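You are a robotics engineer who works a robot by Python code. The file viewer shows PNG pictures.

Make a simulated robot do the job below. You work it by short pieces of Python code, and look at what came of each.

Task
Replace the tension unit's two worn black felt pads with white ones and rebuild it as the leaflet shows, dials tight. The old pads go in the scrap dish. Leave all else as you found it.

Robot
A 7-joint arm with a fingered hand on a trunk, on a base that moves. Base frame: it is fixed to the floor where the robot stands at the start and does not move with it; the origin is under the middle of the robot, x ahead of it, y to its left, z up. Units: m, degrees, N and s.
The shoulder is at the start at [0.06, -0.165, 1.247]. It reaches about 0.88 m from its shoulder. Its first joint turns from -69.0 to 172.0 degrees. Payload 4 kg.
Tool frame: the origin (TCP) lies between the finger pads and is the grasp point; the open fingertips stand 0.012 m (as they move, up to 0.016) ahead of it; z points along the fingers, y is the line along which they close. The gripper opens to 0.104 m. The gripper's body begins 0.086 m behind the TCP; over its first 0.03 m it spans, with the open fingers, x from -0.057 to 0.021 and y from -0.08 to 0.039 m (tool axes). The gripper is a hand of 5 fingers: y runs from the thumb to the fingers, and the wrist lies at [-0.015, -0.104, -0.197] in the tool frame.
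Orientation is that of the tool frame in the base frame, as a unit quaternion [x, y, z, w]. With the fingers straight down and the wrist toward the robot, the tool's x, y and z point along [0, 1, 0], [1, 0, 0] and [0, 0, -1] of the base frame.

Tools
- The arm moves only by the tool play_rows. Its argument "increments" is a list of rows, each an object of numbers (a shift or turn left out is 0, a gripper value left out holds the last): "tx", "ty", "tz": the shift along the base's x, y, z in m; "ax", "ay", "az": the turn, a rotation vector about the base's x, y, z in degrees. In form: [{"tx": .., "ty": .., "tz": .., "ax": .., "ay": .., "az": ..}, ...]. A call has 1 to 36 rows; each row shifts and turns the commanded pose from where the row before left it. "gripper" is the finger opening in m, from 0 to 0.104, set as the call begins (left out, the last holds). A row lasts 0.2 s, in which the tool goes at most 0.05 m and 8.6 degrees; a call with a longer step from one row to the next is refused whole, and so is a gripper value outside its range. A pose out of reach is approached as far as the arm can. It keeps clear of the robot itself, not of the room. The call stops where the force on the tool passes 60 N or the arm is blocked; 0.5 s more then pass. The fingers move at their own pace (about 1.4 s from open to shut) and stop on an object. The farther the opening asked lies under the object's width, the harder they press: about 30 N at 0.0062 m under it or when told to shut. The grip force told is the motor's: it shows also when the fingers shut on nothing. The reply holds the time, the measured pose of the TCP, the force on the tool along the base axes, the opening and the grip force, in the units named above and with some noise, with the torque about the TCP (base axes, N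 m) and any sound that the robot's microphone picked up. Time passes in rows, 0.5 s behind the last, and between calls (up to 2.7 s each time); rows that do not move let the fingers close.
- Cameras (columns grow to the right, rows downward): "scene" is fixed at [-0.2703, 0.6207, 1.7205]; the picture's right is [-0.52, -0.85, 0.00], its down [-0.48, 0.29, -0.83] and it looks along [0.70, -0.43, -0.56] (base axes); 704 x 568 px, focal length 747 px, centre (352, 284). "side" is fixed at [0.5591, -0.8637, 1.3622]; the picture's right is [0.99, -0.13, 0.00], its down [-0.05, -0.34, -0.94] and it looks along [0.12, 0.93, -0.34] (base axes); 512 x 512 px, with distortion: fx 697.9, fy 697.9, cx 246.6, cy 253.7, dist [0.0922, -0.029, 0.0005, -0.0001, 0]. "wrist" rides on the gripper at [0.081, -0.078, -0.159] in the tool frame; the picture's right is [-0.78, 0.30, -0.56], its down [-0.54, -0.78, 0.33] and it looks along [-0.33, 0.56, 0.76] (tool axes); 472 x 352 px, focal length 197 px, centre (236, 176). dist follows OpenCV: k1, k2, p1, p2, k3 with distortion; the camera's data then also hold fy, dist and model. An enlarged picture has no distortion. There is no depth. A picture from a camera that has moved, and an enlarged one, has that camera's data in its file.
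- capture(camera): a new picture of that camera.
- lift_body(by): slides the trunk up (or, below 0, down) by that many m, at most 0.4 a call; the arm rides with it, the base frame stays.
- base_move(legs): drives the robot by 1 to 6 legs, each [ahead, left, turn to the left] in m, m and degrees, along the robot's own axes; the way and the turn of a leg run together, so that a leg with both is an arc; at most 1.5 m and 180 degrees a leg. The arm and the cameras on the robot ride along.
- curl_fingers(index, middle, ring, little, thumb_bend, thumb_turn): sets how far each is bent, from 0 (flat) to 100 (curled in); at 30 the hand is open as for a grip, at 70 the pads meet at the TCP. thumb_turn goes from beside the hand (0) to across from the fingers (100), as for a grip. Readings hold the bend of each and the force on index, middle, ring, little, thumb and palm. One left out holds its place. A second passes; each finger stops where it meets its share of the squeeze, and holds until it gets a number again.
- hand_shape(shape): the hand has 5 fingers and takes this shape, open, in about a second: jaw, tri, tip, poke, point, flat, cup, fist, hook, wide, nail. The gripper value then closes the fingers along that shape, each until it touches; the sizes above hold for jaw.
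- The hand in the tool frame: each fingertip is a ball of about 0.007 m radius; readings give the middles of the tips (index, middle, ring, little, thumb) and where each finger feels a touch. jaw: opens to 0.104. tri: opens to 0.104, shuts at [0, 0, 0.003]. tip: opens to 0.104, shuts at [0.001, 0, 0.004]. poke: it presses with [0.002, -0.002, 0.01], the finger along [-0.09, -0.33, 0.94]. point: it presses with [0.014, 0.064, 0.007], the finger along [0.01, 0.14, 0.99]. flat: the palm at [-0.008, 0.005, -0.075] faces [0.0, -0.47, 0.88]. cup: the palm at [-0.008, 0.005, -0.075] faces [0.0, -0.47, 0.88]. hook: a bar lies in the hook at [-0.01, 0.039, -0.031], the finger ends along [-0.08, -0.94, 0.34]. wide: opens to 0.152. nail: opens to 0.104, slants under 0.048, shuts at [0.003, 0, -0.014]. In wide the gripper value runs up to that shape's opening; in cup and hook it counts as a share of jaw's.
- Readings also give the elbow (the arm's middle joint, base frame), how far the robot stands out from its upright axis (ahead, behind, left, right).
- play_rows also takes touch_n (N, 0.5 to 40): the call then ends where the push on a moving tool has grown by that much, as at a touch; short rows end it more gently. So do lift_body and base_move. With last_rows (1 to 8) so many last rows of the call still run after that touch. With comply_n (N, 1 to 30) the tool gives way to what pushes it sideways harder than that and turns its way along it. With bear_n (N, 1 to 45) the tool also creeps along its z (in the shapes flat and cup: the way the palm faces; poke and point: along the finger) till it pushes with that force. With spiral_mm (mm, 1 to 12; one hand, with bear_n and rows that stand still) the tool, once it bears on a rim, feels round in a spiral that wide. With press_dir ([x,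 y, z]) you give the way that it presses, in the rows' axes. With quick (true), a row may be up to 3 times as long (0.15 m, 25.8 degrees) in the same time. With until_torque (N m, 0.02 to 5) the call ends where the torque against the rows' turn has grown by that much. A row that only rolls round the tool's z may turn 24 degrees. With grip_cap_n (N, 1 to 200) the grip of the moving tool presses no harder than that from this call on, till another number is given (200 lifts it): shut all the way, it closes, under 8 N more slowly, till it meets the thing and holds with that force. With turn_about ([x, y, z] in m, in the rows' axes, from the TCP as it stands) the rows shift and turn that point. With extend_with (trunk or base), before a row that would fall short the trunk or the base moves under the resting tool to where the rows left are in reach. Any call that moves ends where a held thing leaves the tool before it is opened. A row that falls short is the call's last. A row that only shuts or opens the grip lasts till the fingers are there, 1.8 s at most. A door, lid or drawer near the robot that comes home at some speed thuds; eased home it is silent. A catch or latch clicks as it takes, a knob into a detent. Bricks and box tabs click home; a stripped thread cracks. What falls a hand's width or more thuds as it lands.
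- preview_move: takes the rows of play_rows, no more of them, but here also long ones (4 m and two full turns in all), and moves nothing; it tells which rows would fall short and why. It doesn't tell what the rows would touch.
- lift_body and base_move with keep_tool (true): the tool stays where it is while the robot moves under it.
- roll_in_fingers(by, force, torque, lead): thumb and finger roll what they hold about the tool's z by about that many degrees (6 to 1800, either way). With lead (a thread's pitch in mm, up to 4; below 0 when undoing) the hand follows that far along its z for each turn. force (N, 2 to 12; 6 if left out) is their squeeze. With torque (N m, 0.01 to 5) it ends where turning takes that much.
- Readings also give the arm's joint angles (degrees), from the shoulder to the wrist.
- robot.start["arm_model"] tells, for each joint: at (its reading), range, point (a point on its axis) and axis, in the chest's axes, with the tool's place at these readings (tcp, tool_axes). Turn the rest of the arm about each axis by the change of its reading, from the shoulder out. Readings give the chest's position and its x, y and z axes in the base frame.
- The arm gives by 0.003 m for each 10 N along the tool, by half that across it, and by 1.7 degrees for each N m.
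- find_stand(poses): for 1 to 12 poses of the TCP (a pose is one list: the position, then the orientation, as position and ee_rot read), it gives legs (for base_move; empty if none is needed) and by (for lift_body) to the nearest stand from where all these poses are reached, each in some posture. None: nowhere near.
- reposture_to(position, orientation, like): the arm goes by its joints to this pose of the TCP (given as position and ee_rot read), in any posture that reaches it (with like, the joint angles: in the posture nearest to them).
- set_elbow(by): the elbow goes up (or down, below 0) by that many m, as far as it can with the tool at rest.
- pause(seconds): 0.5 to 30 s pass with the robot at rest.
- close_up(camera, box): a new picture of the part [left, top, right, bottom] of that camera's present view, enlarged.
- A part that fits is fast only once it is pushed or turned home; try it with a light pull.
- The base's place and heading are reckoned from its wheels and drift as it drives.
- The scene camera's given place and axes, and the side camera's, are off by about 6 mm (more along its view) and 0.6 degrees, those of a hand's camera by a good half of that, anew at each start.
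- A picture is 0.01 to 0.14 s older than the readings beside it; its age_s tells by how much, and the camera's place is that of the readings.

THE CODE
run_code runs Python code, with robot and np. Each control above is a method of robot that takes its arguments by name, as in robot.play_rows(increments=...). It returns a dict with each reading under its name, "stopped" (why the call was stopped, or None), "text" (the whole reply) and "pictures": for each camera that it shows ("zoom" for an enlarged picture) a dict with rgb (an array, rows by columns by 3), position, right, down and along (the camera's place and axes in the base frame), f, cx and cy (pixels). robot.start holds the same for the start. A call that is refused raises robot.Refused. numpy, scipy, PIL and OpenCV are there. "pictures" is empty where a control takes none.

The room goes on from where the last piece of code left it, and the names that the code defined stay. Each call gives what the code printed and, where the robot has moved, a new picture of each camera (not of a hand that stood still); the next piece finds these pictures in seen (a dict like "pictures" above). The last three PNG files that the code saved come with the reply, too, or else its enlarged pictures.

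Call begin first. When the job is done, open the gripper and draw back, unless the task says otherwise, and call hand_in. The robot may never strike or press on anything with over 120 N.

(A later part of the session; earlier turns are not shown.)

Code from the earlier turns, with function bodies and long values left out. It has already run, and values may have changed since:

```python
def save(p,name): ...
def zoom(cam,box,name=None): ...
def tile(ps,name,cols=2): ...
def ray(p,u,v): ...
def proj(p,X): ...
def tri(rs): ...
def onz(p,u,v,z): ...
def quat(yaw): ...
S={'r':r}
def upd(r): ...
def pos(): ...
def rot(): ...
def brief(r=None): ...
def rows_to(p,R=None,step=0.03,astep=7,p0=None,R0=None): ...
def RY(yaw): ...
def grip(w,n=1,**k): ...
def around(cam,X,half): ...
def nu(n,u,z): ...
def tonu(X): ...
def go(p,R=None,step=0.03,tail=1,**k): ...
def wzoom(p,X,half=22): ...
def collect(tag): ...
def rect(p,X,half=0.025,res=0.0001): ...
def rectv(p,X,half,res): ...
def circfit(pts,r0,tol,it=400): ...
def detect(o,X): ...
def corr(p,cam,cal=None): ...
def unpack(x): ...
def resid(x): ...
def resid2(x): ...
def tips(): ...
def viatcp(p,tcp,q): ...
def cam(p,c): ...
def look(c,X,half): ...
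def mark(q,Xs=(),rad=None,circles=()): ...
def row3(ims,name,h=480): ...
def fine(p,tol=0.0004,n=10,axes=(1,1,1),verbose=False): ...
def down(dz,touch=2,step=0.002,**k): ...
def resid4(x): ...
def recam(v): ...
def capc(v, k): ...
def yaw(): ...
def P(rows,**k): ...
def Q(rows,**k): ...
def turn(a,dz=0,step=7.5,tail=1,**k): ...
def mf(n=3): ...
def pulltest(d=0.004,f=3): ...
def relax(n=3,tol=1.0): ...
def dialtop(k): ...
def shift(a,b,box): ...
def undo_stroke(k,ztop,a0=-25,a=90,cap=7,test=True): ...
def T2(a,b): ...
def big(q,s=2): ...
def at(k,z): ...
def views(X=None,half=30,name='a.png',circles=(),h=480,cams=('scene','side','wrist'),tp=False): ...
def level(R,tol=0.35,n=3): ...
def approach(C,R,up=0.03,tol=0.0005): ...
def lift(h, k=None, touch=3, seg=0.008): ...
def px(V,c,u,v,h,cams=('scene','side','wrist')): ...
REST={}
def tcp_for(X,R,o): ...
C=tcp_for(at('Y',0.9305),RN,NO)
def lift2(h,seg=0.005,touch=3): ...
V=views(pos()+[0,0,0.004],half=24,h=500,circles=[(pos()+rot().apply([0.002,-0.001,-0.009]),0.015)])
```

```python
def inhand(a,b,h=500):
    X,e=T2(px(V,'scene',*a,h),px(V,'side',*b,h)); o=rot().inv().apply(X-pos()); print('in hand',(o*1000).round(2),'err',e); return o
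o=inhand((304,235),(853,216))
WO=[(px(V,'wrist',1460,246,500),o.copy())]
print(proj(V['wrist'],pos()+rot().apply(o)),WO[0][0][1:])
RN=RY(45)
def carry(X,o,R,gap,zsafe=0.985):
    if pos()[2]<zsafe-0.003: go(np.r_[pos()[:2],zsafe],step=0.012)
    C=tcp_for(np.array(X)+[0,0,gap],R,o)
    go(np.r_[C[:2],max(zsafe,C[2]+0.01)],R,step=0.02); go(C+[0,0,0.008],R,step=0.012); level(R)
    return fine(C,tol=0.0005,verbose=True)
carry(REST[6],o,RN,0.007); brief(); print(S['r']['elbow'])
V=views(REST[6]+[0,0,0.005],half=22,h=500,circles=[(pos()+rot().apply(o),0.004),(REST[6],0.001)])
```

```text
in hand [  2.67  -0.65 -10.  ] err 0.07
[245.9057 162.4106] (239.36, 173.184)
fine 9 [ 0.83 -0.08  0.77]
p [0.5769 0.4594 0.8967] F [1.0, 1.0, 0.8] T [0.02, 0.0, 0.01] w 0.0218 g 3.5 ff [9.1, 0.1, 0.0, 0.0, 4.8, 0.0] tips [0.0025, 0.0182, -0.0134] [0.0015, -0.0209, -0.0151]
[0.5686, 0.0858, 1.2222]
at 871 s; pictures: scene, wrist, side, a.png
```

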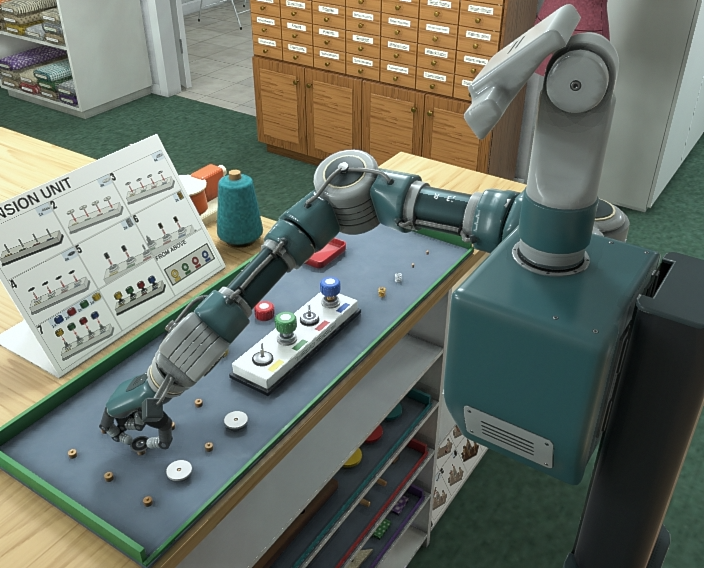

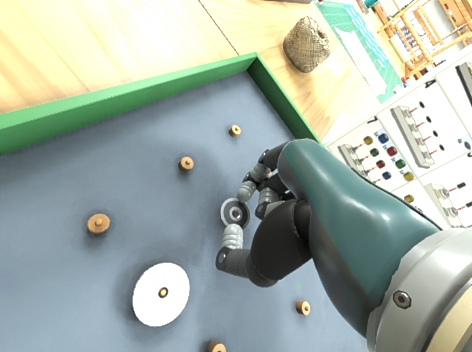

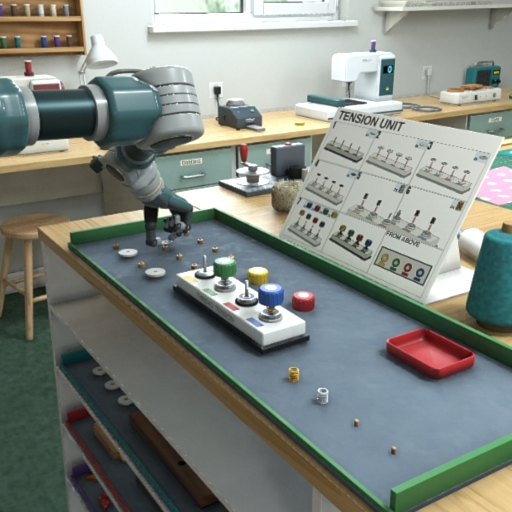

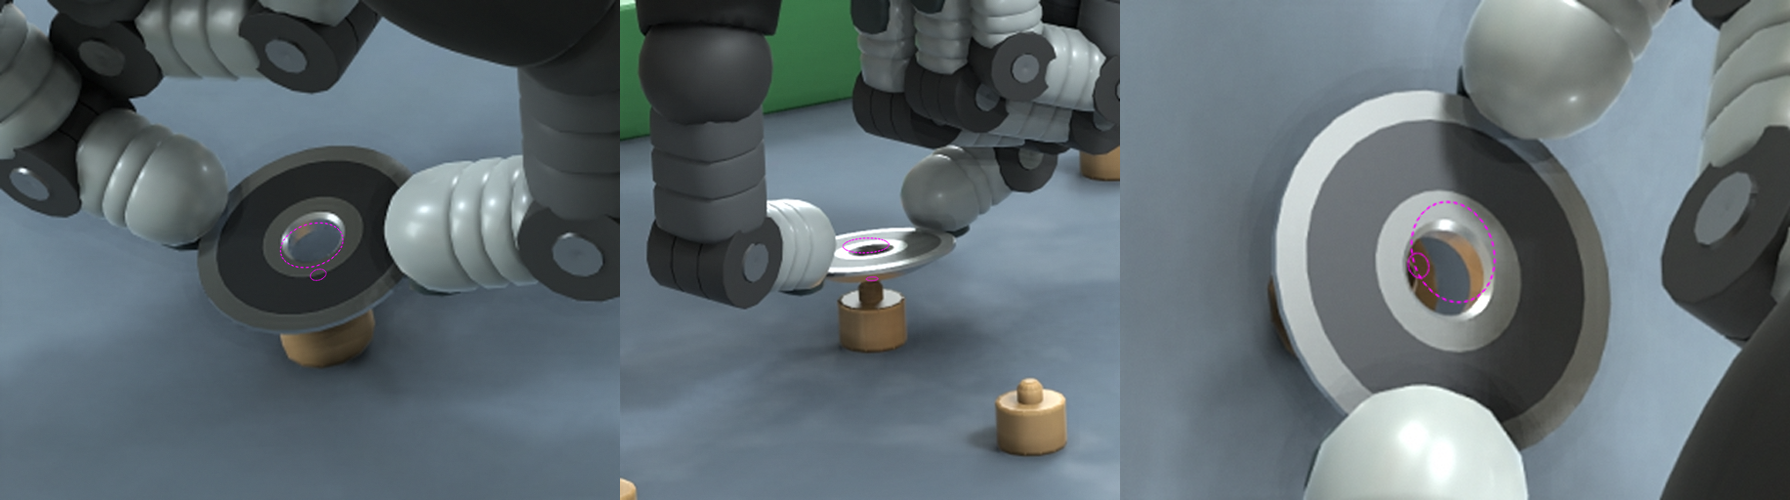

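```python
o=inhand((313,238),(868,248)); WO.append((px(V,'wrist',1449,270,500),o.copy()))
C=tcp_for(REST[6]+[0,0,0.006],rot(),o); fine(C,tol=0.0004,verbose=True)
r=down(0.009,1.2,0.0007); brief(); print((pos()+rot().apply(o)-REST[6])*1000)
V=views(REST[6]+[0,0,0.002],half=22,h=500)
```

```text
in hand [  1.83  -0.66 -10.01] err 0.79
fine 9 [ 0.53 -0.8  -1.45]
STOPPED: stopped in row 13: the force on the tool changed by as much as was asked; the commanded pose now lies on the row's line, as far along as the tool got
p [0.5761 0.4604 0.8894] F [-0.7, 0.4, 1.5] T [-0.03, 0.0, -0.01] w 0.0232 g 3.7 ff [10.0, 0.0, 0.0, 0.0, 4.8, 0.1] tips [0.0031, 0.0186, -0.0128] [0.0015, -0.0209, -0.0151]
[-1.0321  0.499  -1.052 ]
at 879 s; pictures: scene, wrist, side, a.png
```

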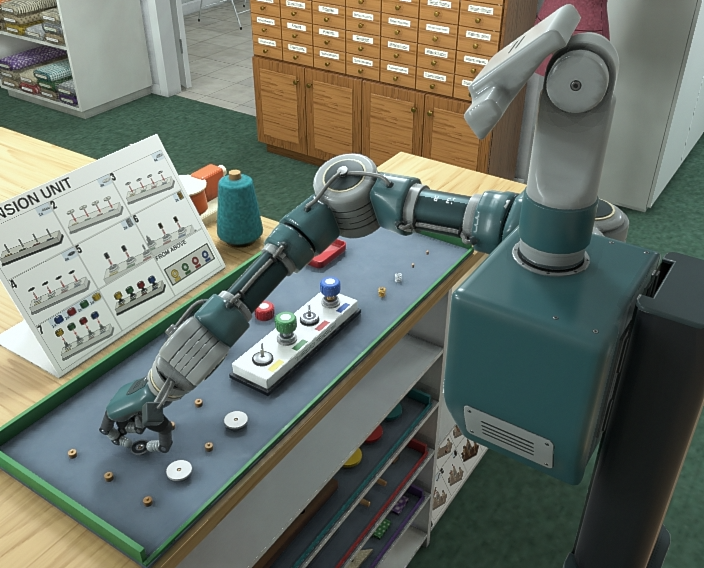

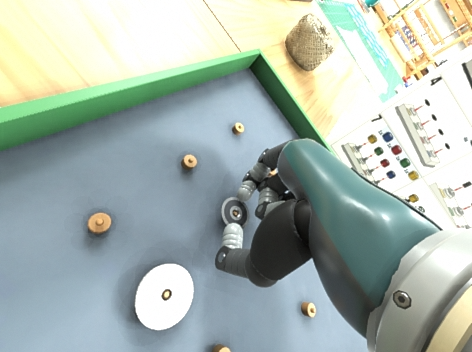

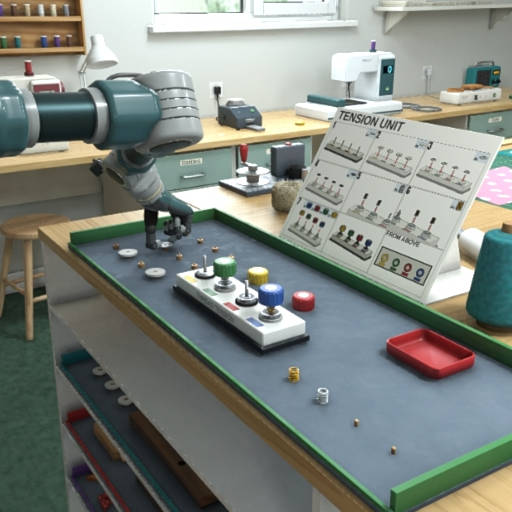

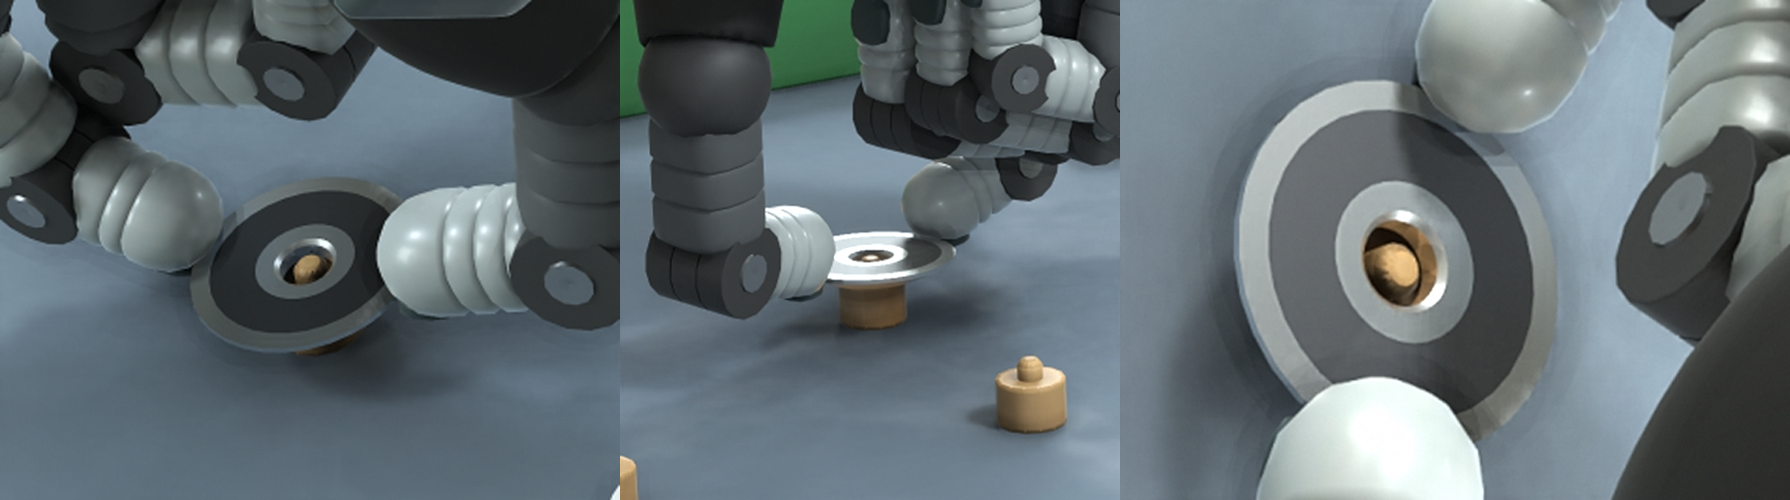

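```python
grip(0.042,2); P([{'tz':0.003}]*6+[{}])
V=views(REST[6]+[0,0,0.002],half=22,h=350,name='b.png')
def nail_down(k,znail,R,w=0.042,NO=NO):
    C=tcp_for(at(k,znail),R,NO)
    if pos()[2]<0.98: go(np.r_[pos()[:2],0.985],step=0.015)
    go(np.r_[C[:2],0.985],R,step=0.025); grip(w)
    if S['r']['elbow'][2]<1.29: upd(robot.set_elbow(by=1.33-S['r']['elbow'][2]))
    level(R); go(np.r_[C[:2],0.958],step=0.01); fine(np.r_[C[:2],0.958],tol=0.0007,n=6)
    while pos()[2]-C[2]>0.002:
        r=down(min(0.01,pos()[2]-C[2]-0.001),1.5,0.002)
        if r['stopped']: brief(); print(S['r'].get('touch')); return C,False
        fine(np.r_[C[:2],pos()[2]],tol=0.0007,n=3,axes=(1,1,0))
    print('err',fine(C,tol=0.0005)*1000); return C,True
NO=np.array([0.0025,-0.0008,-0.0062])
RN=RY(42)
C,ok=nail_down('R',0.9302,RN,NO=NO); brief()
if ok:
    r=P([{}],gripper=0.0,grip_cap_n=4); print(mf()); brief(); print(S['r'].get('touch'))
V=views(at('R',0.94),half=26,h=500)
```

```text
err [-0.3281  0.062  -0.1   ]
p [0.6892 0.1024 0.9241] F [-0.7, -1.2, -0.6] T [0.01, 0.01, 0.01] w 0.0422 g 0.0 ff [0.1, 0.0, 0.0, 0.0, 0.0, 0.0] tips [0.0012, 0.0277, -0.0144] [0.0013, -0.0289, -0.0154]
[-0.14 -0.42  2.39]
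p [0.6892 0.1022 0.9247] F [-1.0, 0.4, 2.1] T [0.0, 0.02, 0.0] w 0.0211 g 4.1 ff [7.2, 0.0, 0.0, 0.0, 6.1, 0.0] tips [0.0034, 0.018, -0.0128] [0.0019, -0.0212, -0.014]
[[0.0022, 0.0126, -0.0067], None, None, None, [0.0001, -0.0161, -0.0066]]
at 906 s; pictures: scene, wrist, side, b.png, a.png
```

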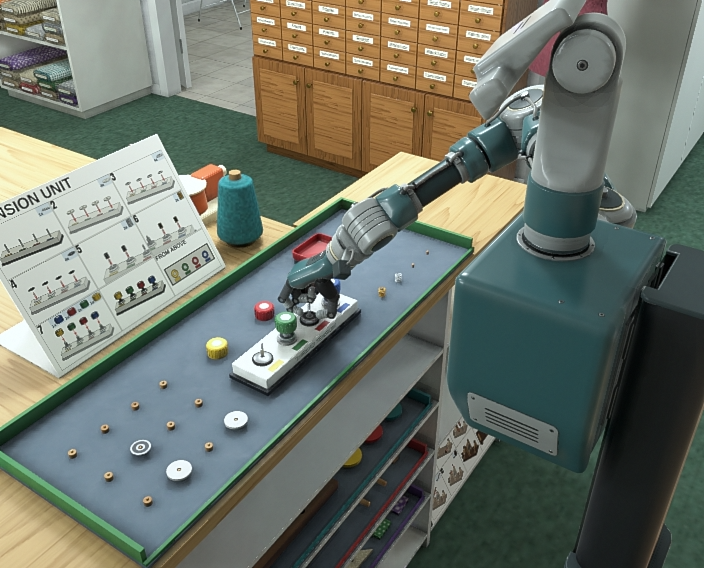

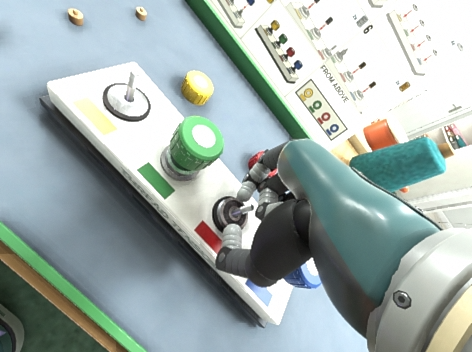

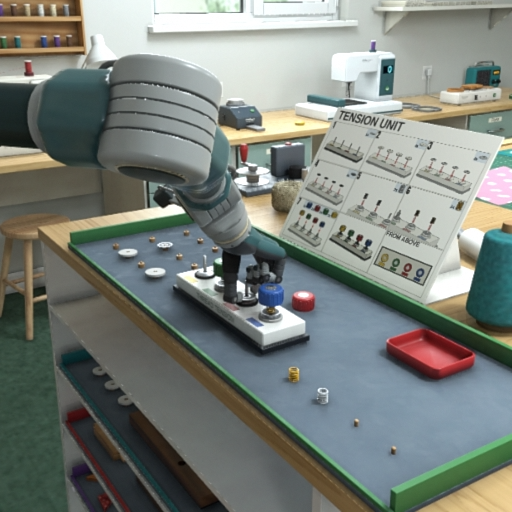

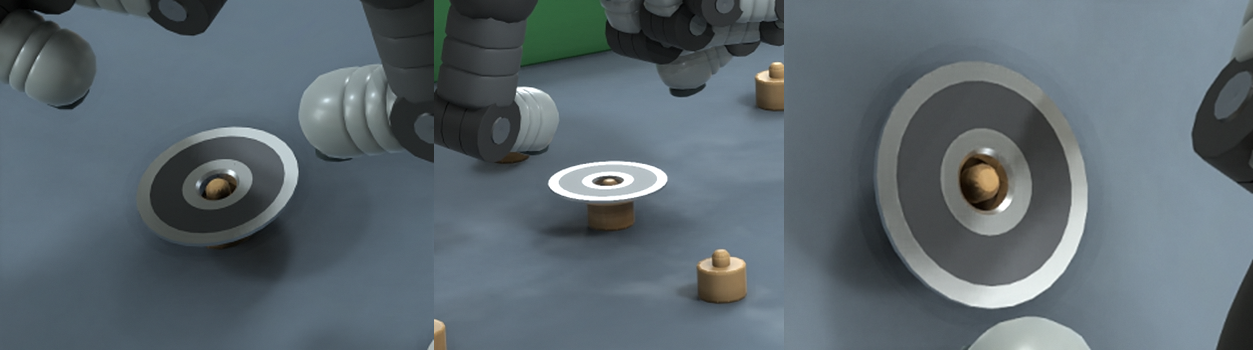

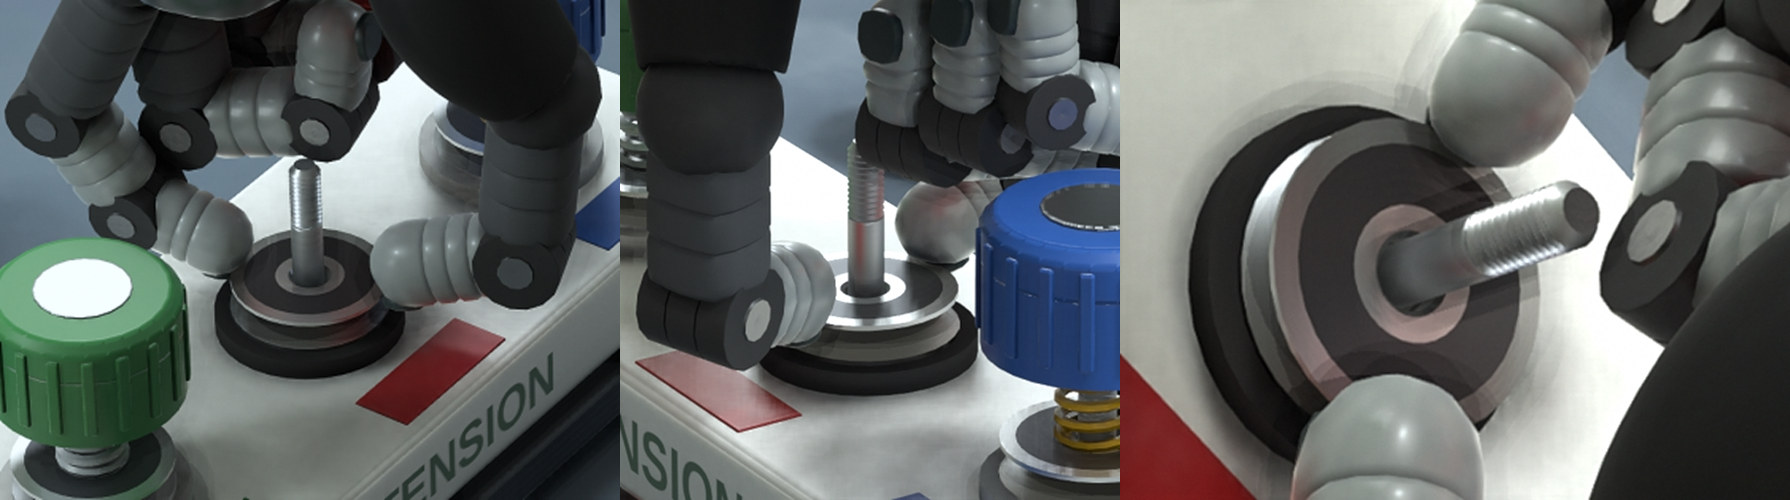

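```python
print(lift2(0.03)); P([{'tz':0.003}]*4+[{}]); upd(robot.pause(seconds=0.6)); brief(); print(S['r'].get('touch'))
V=views(pos()+[0,0,0.004],half=24,h=500,circles=[(pos()+rot().apply(o),0.015)])
```

```text
0.9247 [-0.5 -0.2  2.5] | 0.9306 [ 0.3 -0.1 -0.1] | 0.9336 [ 0.  -0.1 -0. ] | 0.9382 [ 0.2 -0.2 -0.1] | 0.9423 [-0.1 -1.2 -0.3] | 0.9496 [-0.5  0.1 -0. ] | 0.9537 [-0.2  0.3 -0.4] | True
p [0.6892 0.1021 0.9723] F [-0.2, 0.7, 0.0] T [-0.02, 0.02, -0.02] w 0.0204 g 3.9 ff [9.3, 0.0, 0.0, 0.1, 5.3, 0.1] tips [0.0014, 0.0185, -0.013] [0.0018, -0.0197, -0.0148]
[[0.0035, 0.013, -0.0068], None, None, None, [0.0002, -0.0153, -0.0069]]
at 921 s; pictures: scene, wrist, side, a.png
```

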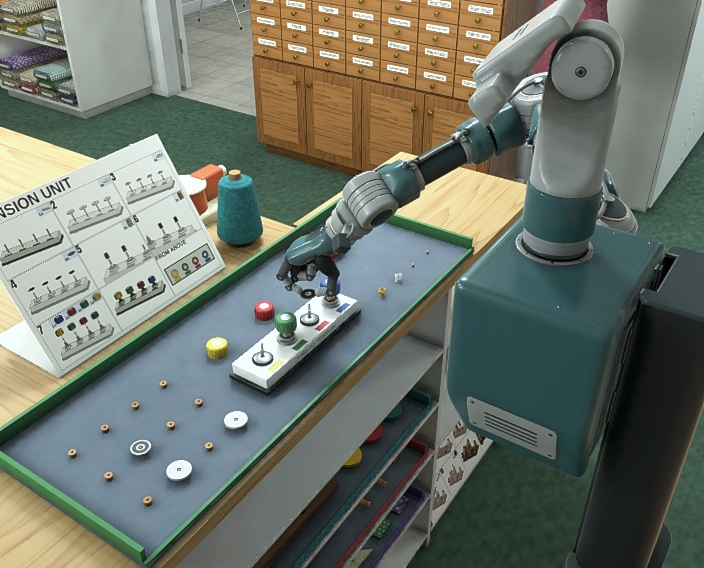

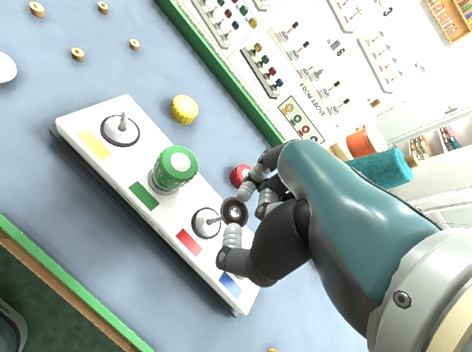

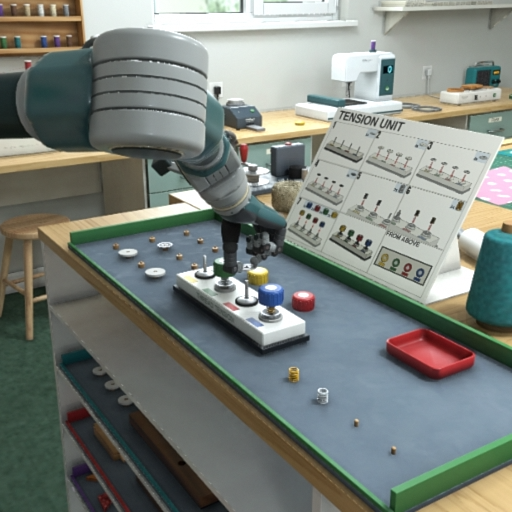

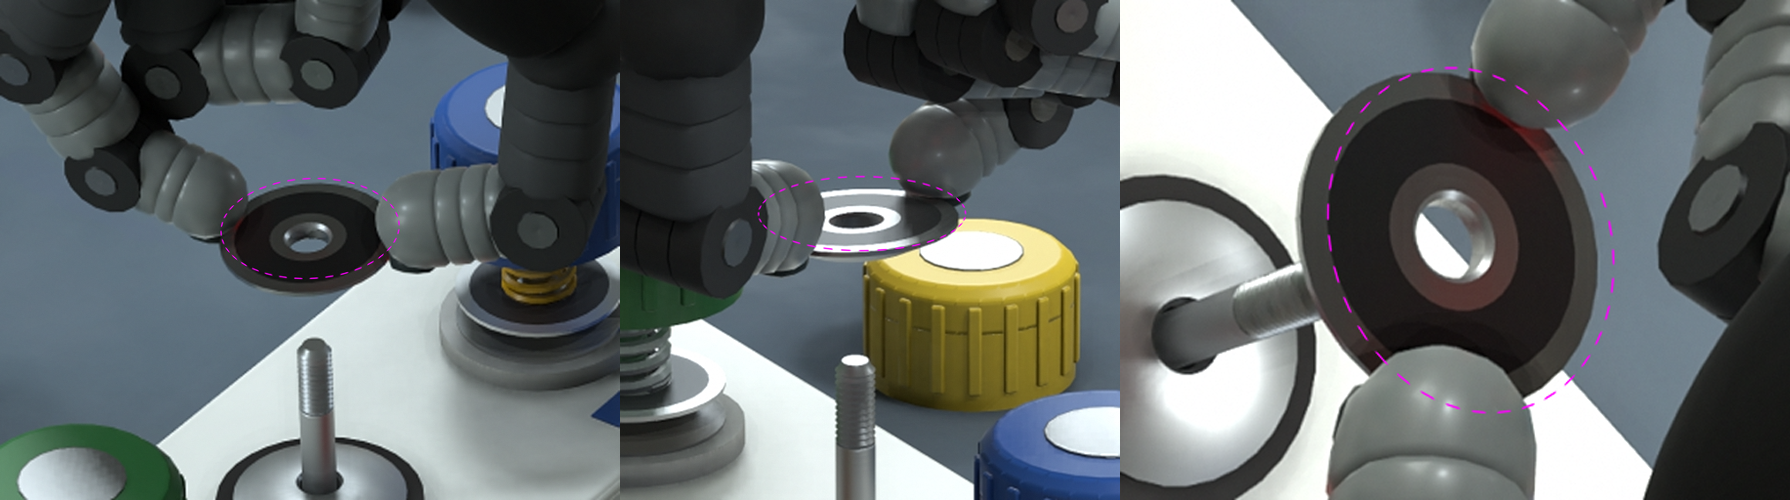

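```python
o=inhand((308,236),(860,219)); WO.append((px(V,'wrist',1454,236,500),o.copy()))
RN=RY(45)
carry(REST[5],o,RN,0.006); brief()
V=views(REST[5]+[0,0,0.005],half=22,h=500,circles=[(pos()+rot().apply(o),0.0042),(REST[5],0.001)]); print((pos()+rot().apply(o)-REST[5])*1000)
```

```text
in hand [ 2.46 -0.43 -8.83] err 0.12
fine 2 [ 0.25 -0.34 -0.16]
p [0.6019 0.4029 0.8979] F [0.1, 1.2, -0.3] T [0.01, 0.01, 0.0] w 0.0202 g 4.0 ff [10.6, 0.0, 0.0, 0.0, 6.1, 0.1] tips [0.0036, 0.0177, -0.0119] [0.0018, -0.021, -0.0147]
[-0.2511  0.3879  6.1542]
at 930 s; pictures: scene, wrist, side, a.png
```

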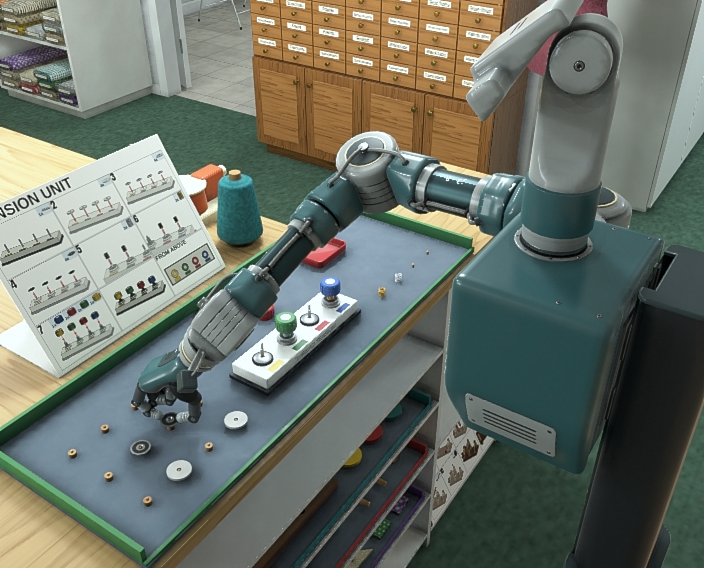

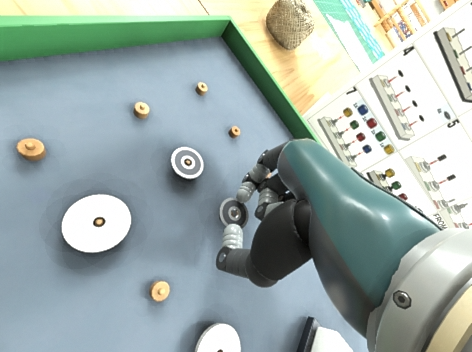

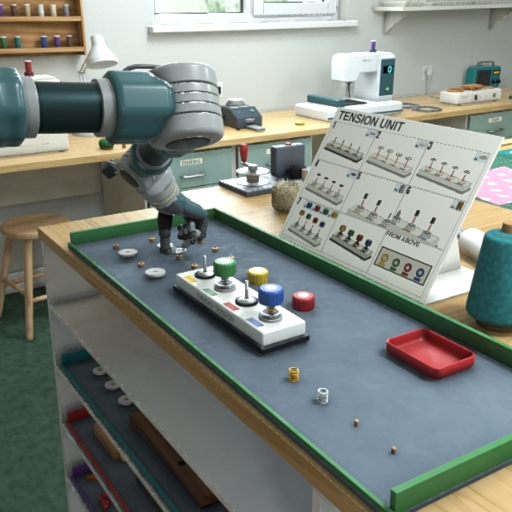

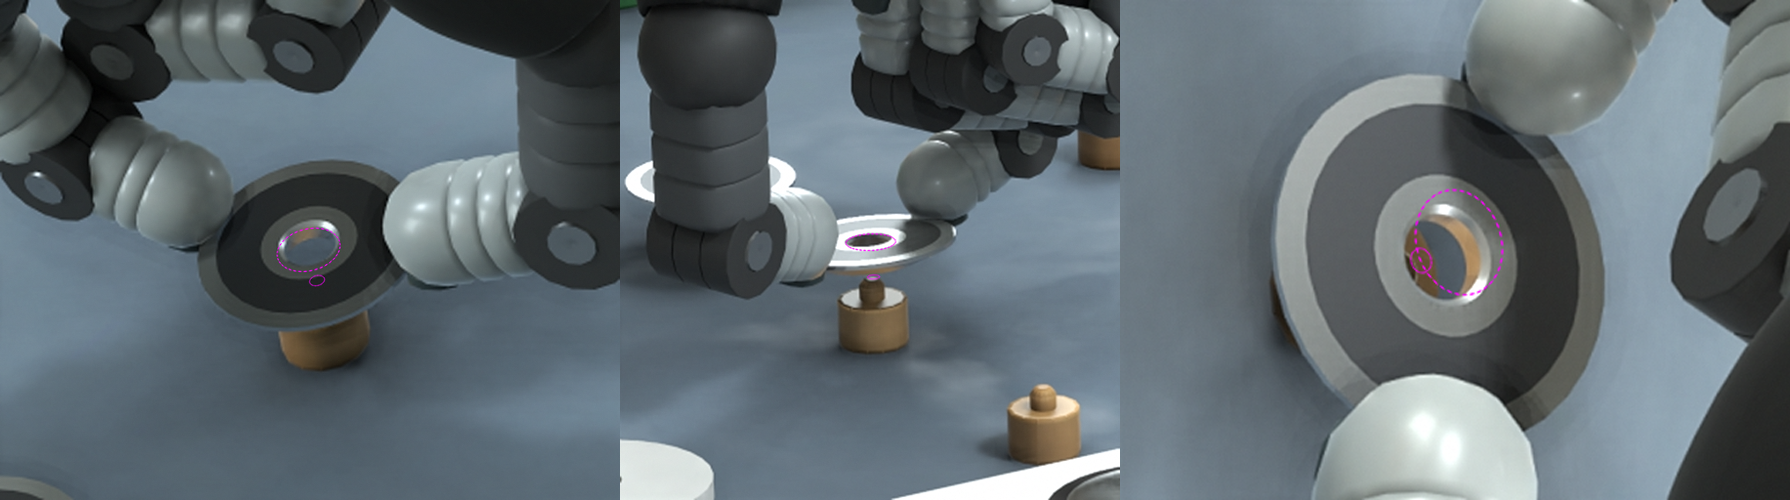

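```python
def setdown(Xp,o,maxd=0.010,seat=0.0005,w=0.042):
    r=down(maxd,1.2,0.0007); e=(pos()+rot().apply(o)-Xp); print('rel',e*1000); brief()
    if e[2]<seat and r['stopped']:
        views(Xp+[0,0,0.002],half=22,h=350,name='b.png')
        grip(w,2); P([{'tz':0.003}]*6+[{}]); return True
    return False
print(setdown(REST[5],o))
V=views(REST[5]+[0,0,0.002],half=22,h=350)
```

```text
STOPPED: stopped in row 13: the force on the tool changed by as much as was asked; the commanded pose now lies on the row's line, as far along as the tool got
rel [ 0.1558  0.0612 -0.0397]
p [0.6023 0.4026 0.8917] F [-1.2, 0.2, 1.4] T [-0.01, 0.0, -0.01] w 0.0202 g 3.8 ff [10.8, 0.0, 0.0, 0.0, 6.8, 0.0] tips [0.0036, 0.0177, -0.0119] [0.0018, -0.021, -0.0147]
True
at 936 s; pictures: scene, wrist, side, b.png, a.png
```

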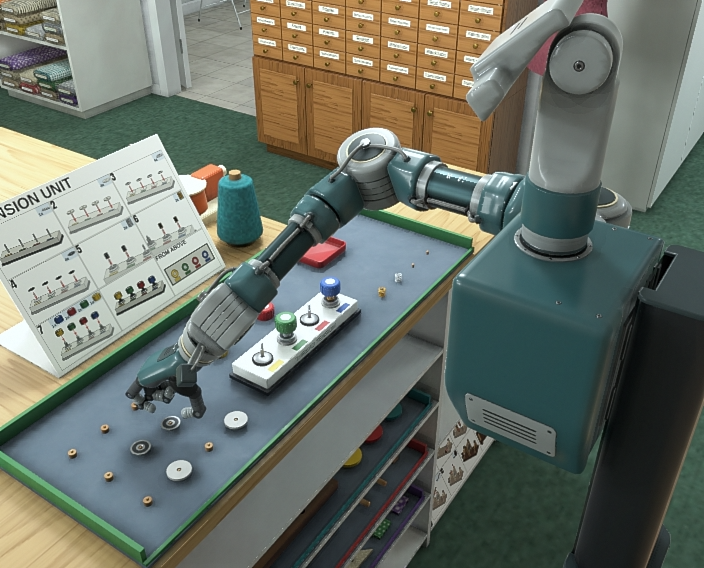

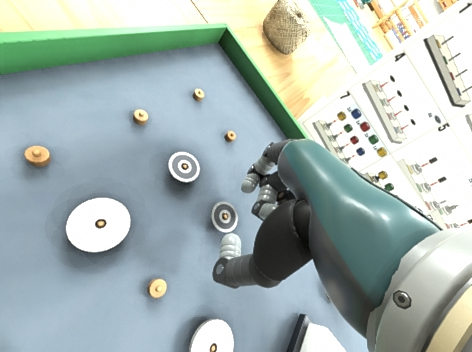

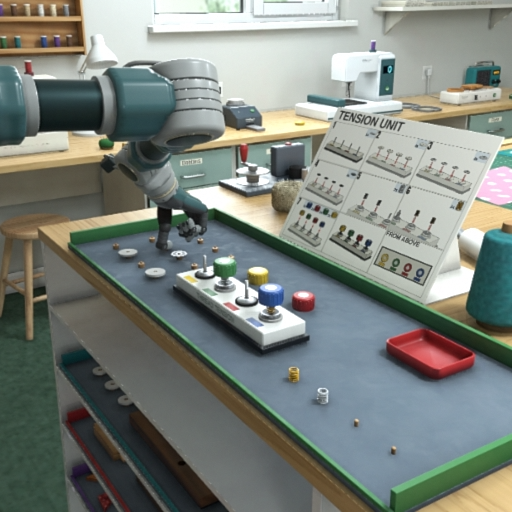

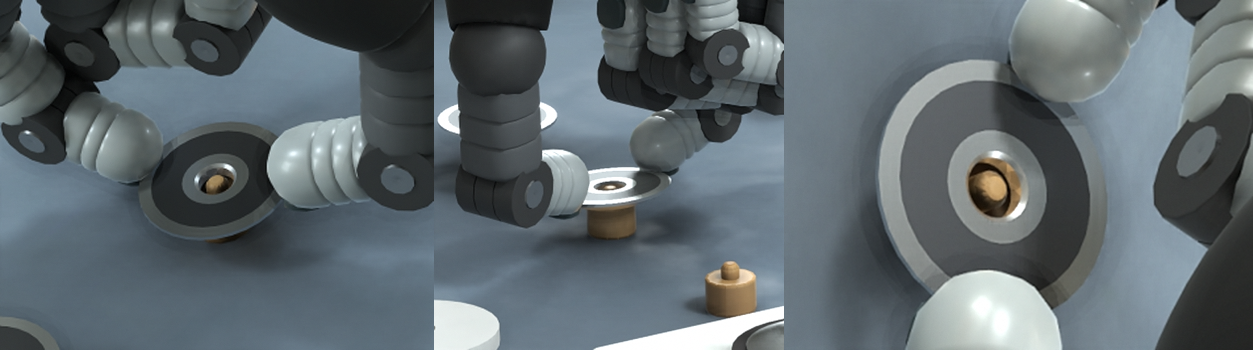

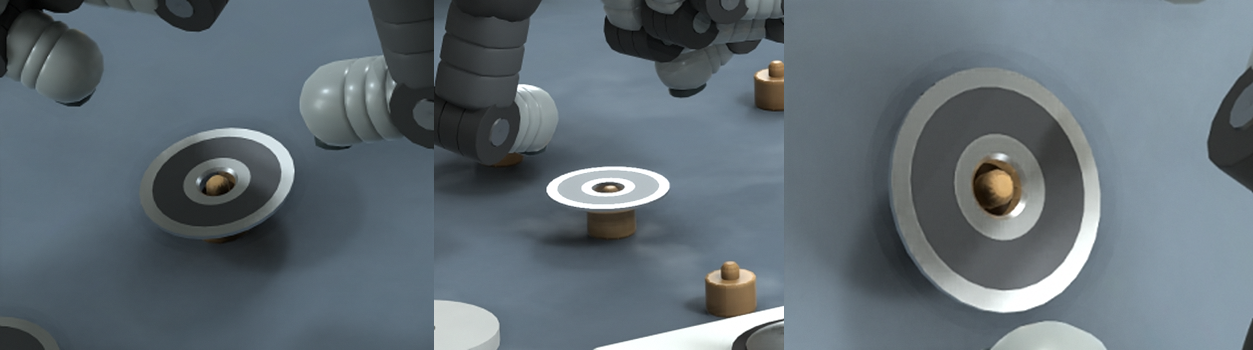

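```python
RN=RY(42); NO=np.array([0.0022,-0.0004,-0.0062])
C,ok=nail_down('Y',0.9305,RN,w=0.030,NO=NO); brief()
def tips_rel(k): return [(rot().inv().apply(t-at(k,0.927))*1000).round(1) for t in tips()]
print(tips_rel('Y'))
V=views(at('Y',0.932),half=20,h=500)
```

```text
err [ 0.2249 -0.6659  0.1   ]
p [0.6355 0.2239 0.9242] F [0.3, -0.1, 0.5] T [0.0, 0.01, 0.02] w 0.0301 g 0.1 ff [0.1, 0.0, 0.1, 0.0, 0.0, 0.0] tips [0.002, 0.022, -0.0139] [0.0014, -0.023, -0.0144]
[array([  0.5,  22.7, -11.1]), array([ -0.1, -22.3, -11.6])]
at 959 s; pictures: scene, wrist, side, a.png
```

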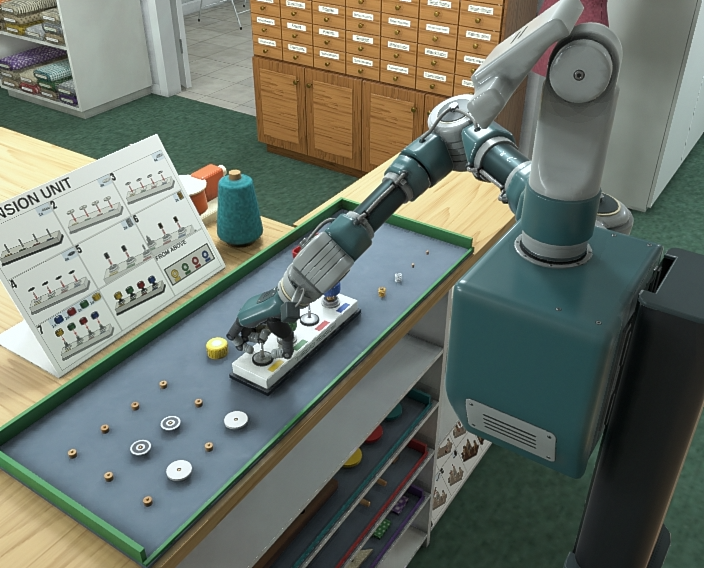

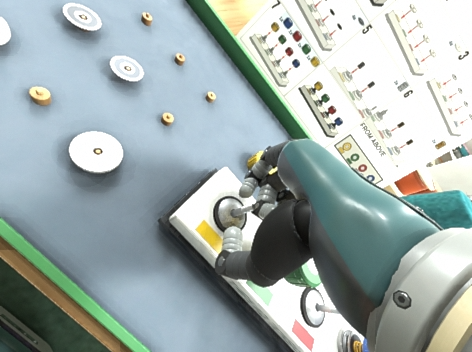

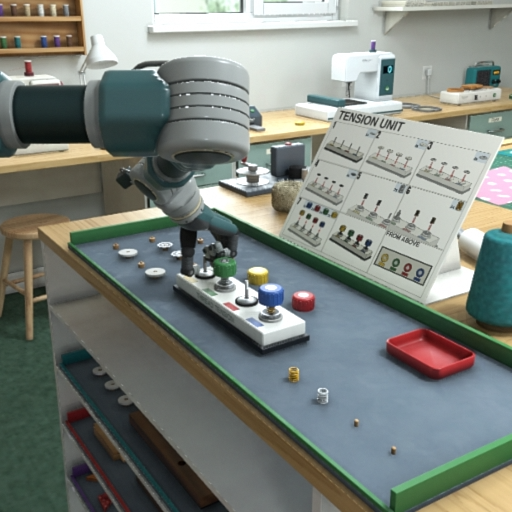

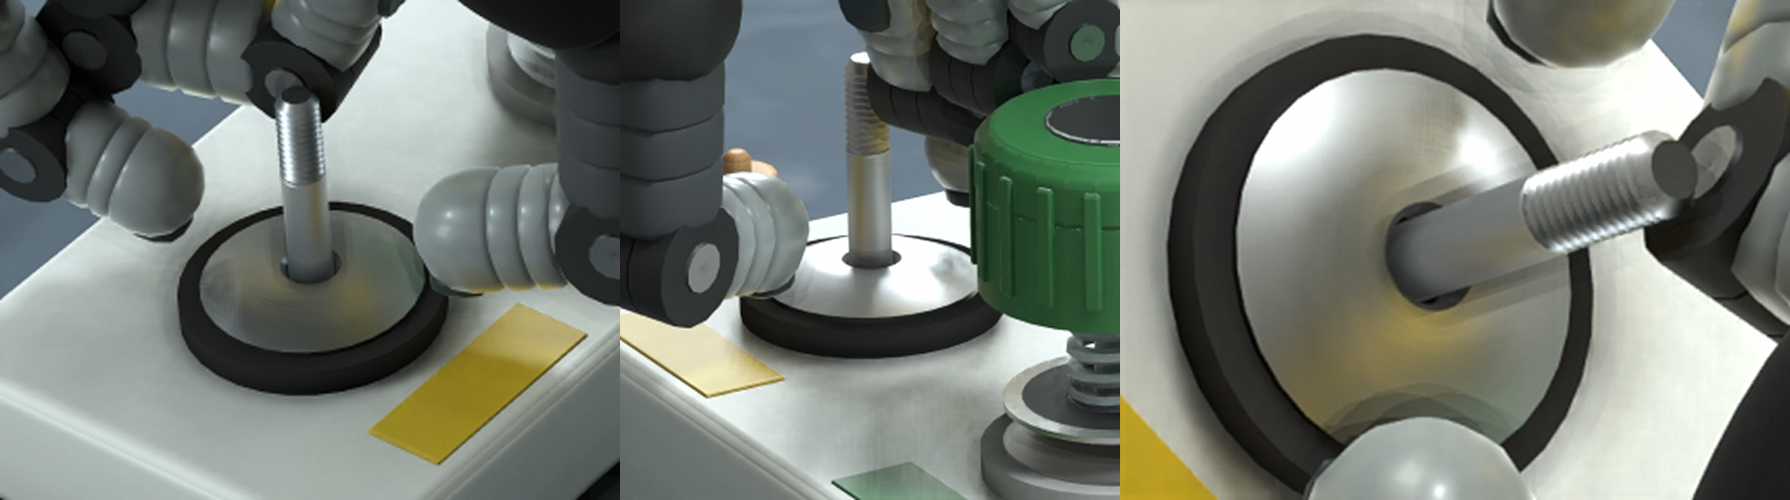

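```python
def center_tips(k,dy=-0.0011,z=None,tol=0.0004):
    for it in range(2):
        ft=np.array(S['r']['fingertips']); m=(ft[0]+ft[4])/2
        X=at(k,0) if isinstance(k,str) else k
        C=np.array(X)-rot().apply([m[0],m[1]-dy,0]); C[2]=pos()[2] if z is None else z
        e=fine(C,tol=tol,n=8,axes=(1,1,0.0 if z is None else 1))
        if np.linalg.norm(e[:2])<tol: break
grip(0.0265,2); center_tips('Y'); print(tips_rel('Y'))
r=down(0.006,1.5,0.0005); print(tips_rel('Y'),mf()); brief(); print(S['r'].get('touch'))
V=views(at('Y',0.932),half=20,h=500)
```

```text
[array([ 0.3, 19.8, -9.7]), array([  0.4, -22. , -11.7])]
[array([-1.2, 20.1, -5.3]), array([ -1.1, -21.7,  -7.3])] [-0.2  -0.15  0.1 ]
p [0.6354 0.2215 0.919 ] F [-0.2, -0.2, 0.1] T [0.04, 0.01, 0.02] w 0.0264 g 0.0 ff [0.0, 0.0, 0.0, 0.1, 0.1, 0.0] tips [0.0023, 0.02, -0.0147] [0.002, -0.0208, -0.0151]
None
at 971 s; pictures: scene, wrist, side, a.png
```

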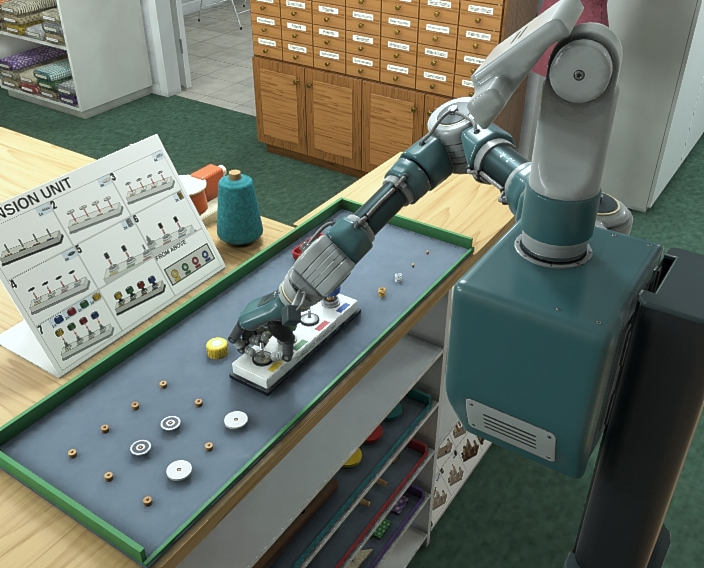

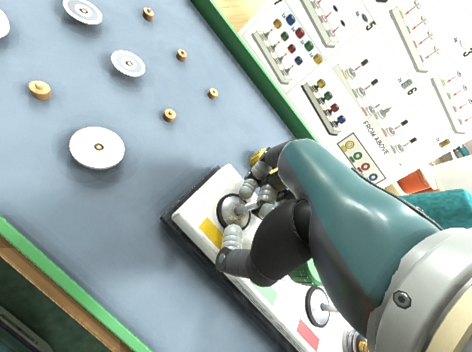

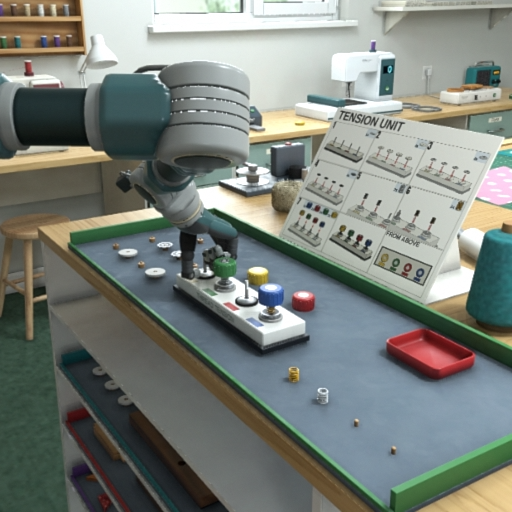

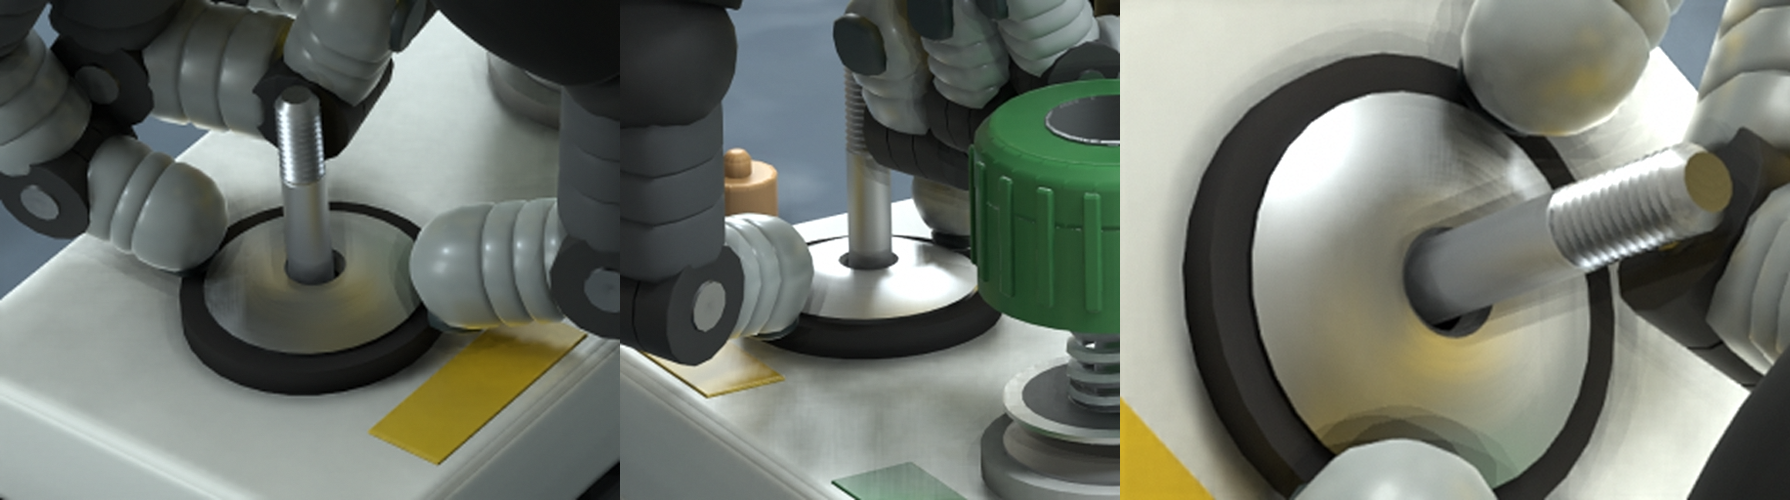

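```python
r=down(0.003,1.5,0.0004); print(mf(),tips_rel('Y')); brief(); print(S['r'].get('touch'),rot().as_euler('xyz',degrees=True))
V=views(at('Y',0.932),half=20,h=500)
```

```text
STOPPED: stopped in row 7: the force on the tool changed by as much as was asked; the commanded pose now lies on the row's line, as far along as the tool got
[0.52 0.14 1.39] [array([-0.5, 20.2, -5.1]), array([ -1.2, -21.8,  -6.9])]
p [0.6354 0.2215 0.9188] F [-0.7, 0.7, 0.7] T [-0.03, 0.01, 0.03] w 0.026 g 0.0 ff [1.3, 0.0, 0.1, 0.0, 0.1, 0.0] tips [0.0027, 0.0212, -0.0133] [0.002, -0.0208, -0.0151]
[[0.0056, 0.0169, -0.0055], None, None, None, None] [179.8019   0.1627 131.9467]
at 973 s; pictures: scene, wrist, side, a.png
```

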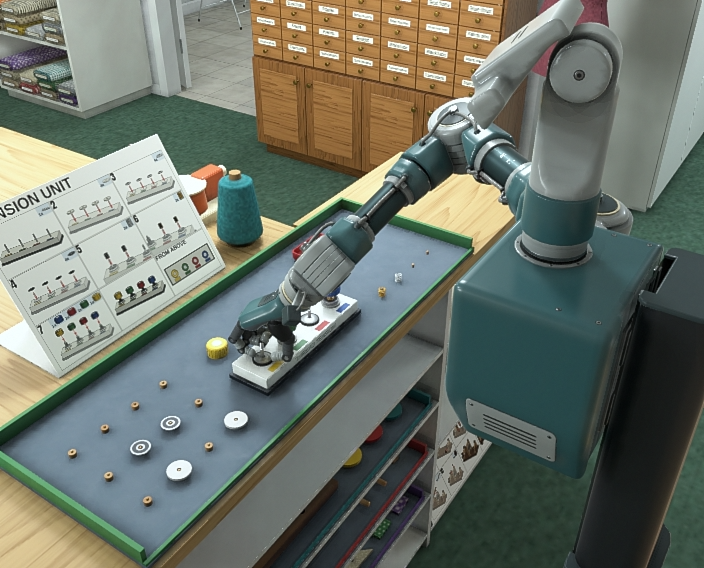

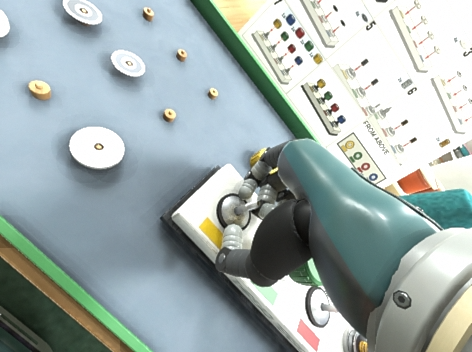

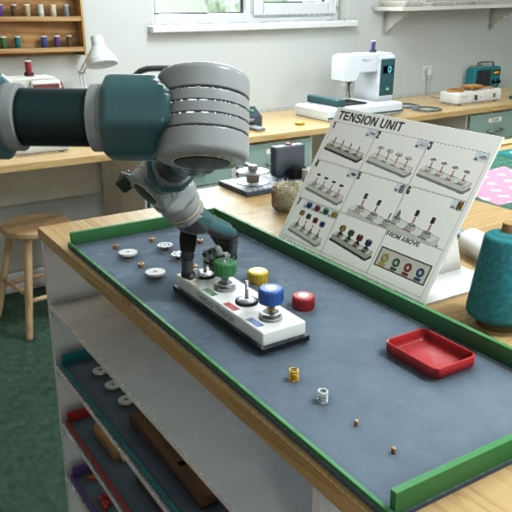

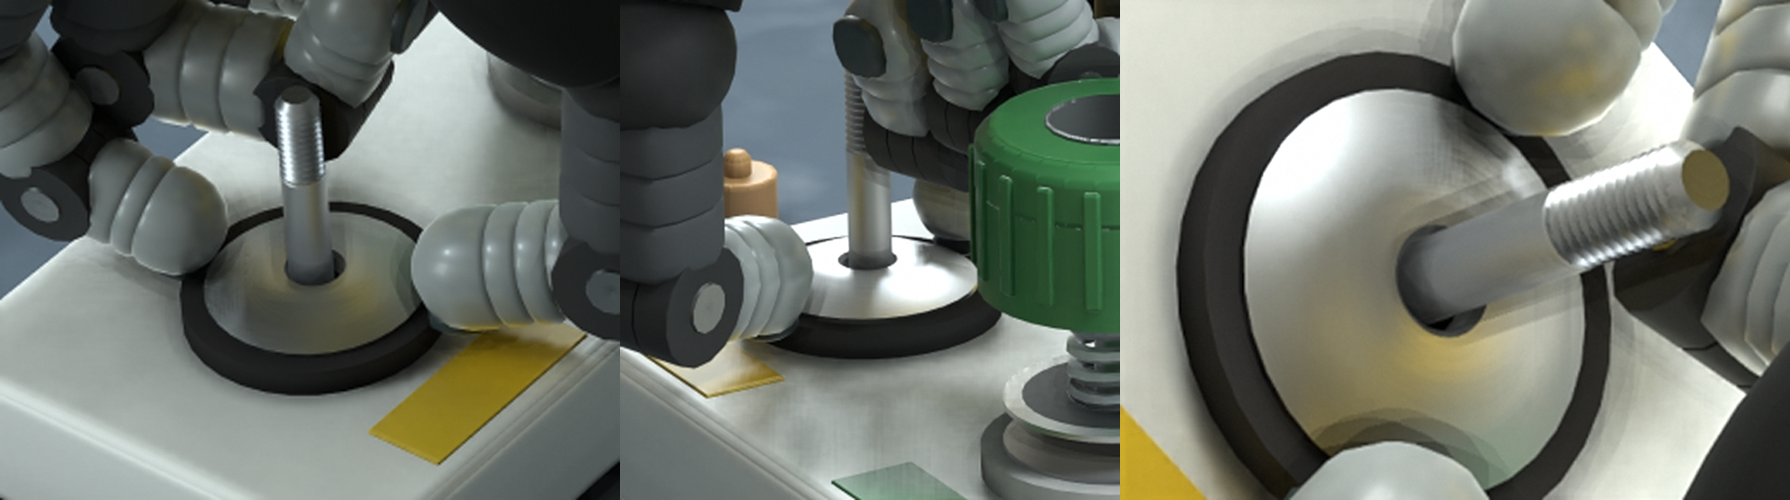

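```python
def bright(q,g=0.5):
    z=dict(q); z['rgb']=(255*(np.asarray(q['rgb'])/255.)**g).astype(np.uint8); return z
a=bright(big(look('scene',at('Y',0.929),14),1.6)); b=bright(big(look('side',at('Y',0.929),15),1.6))
row3([a['rgb'][200:750],b['rgb'][170:720]],'a.png',550)
```

```text
at 973 s; pictures: a.png
```

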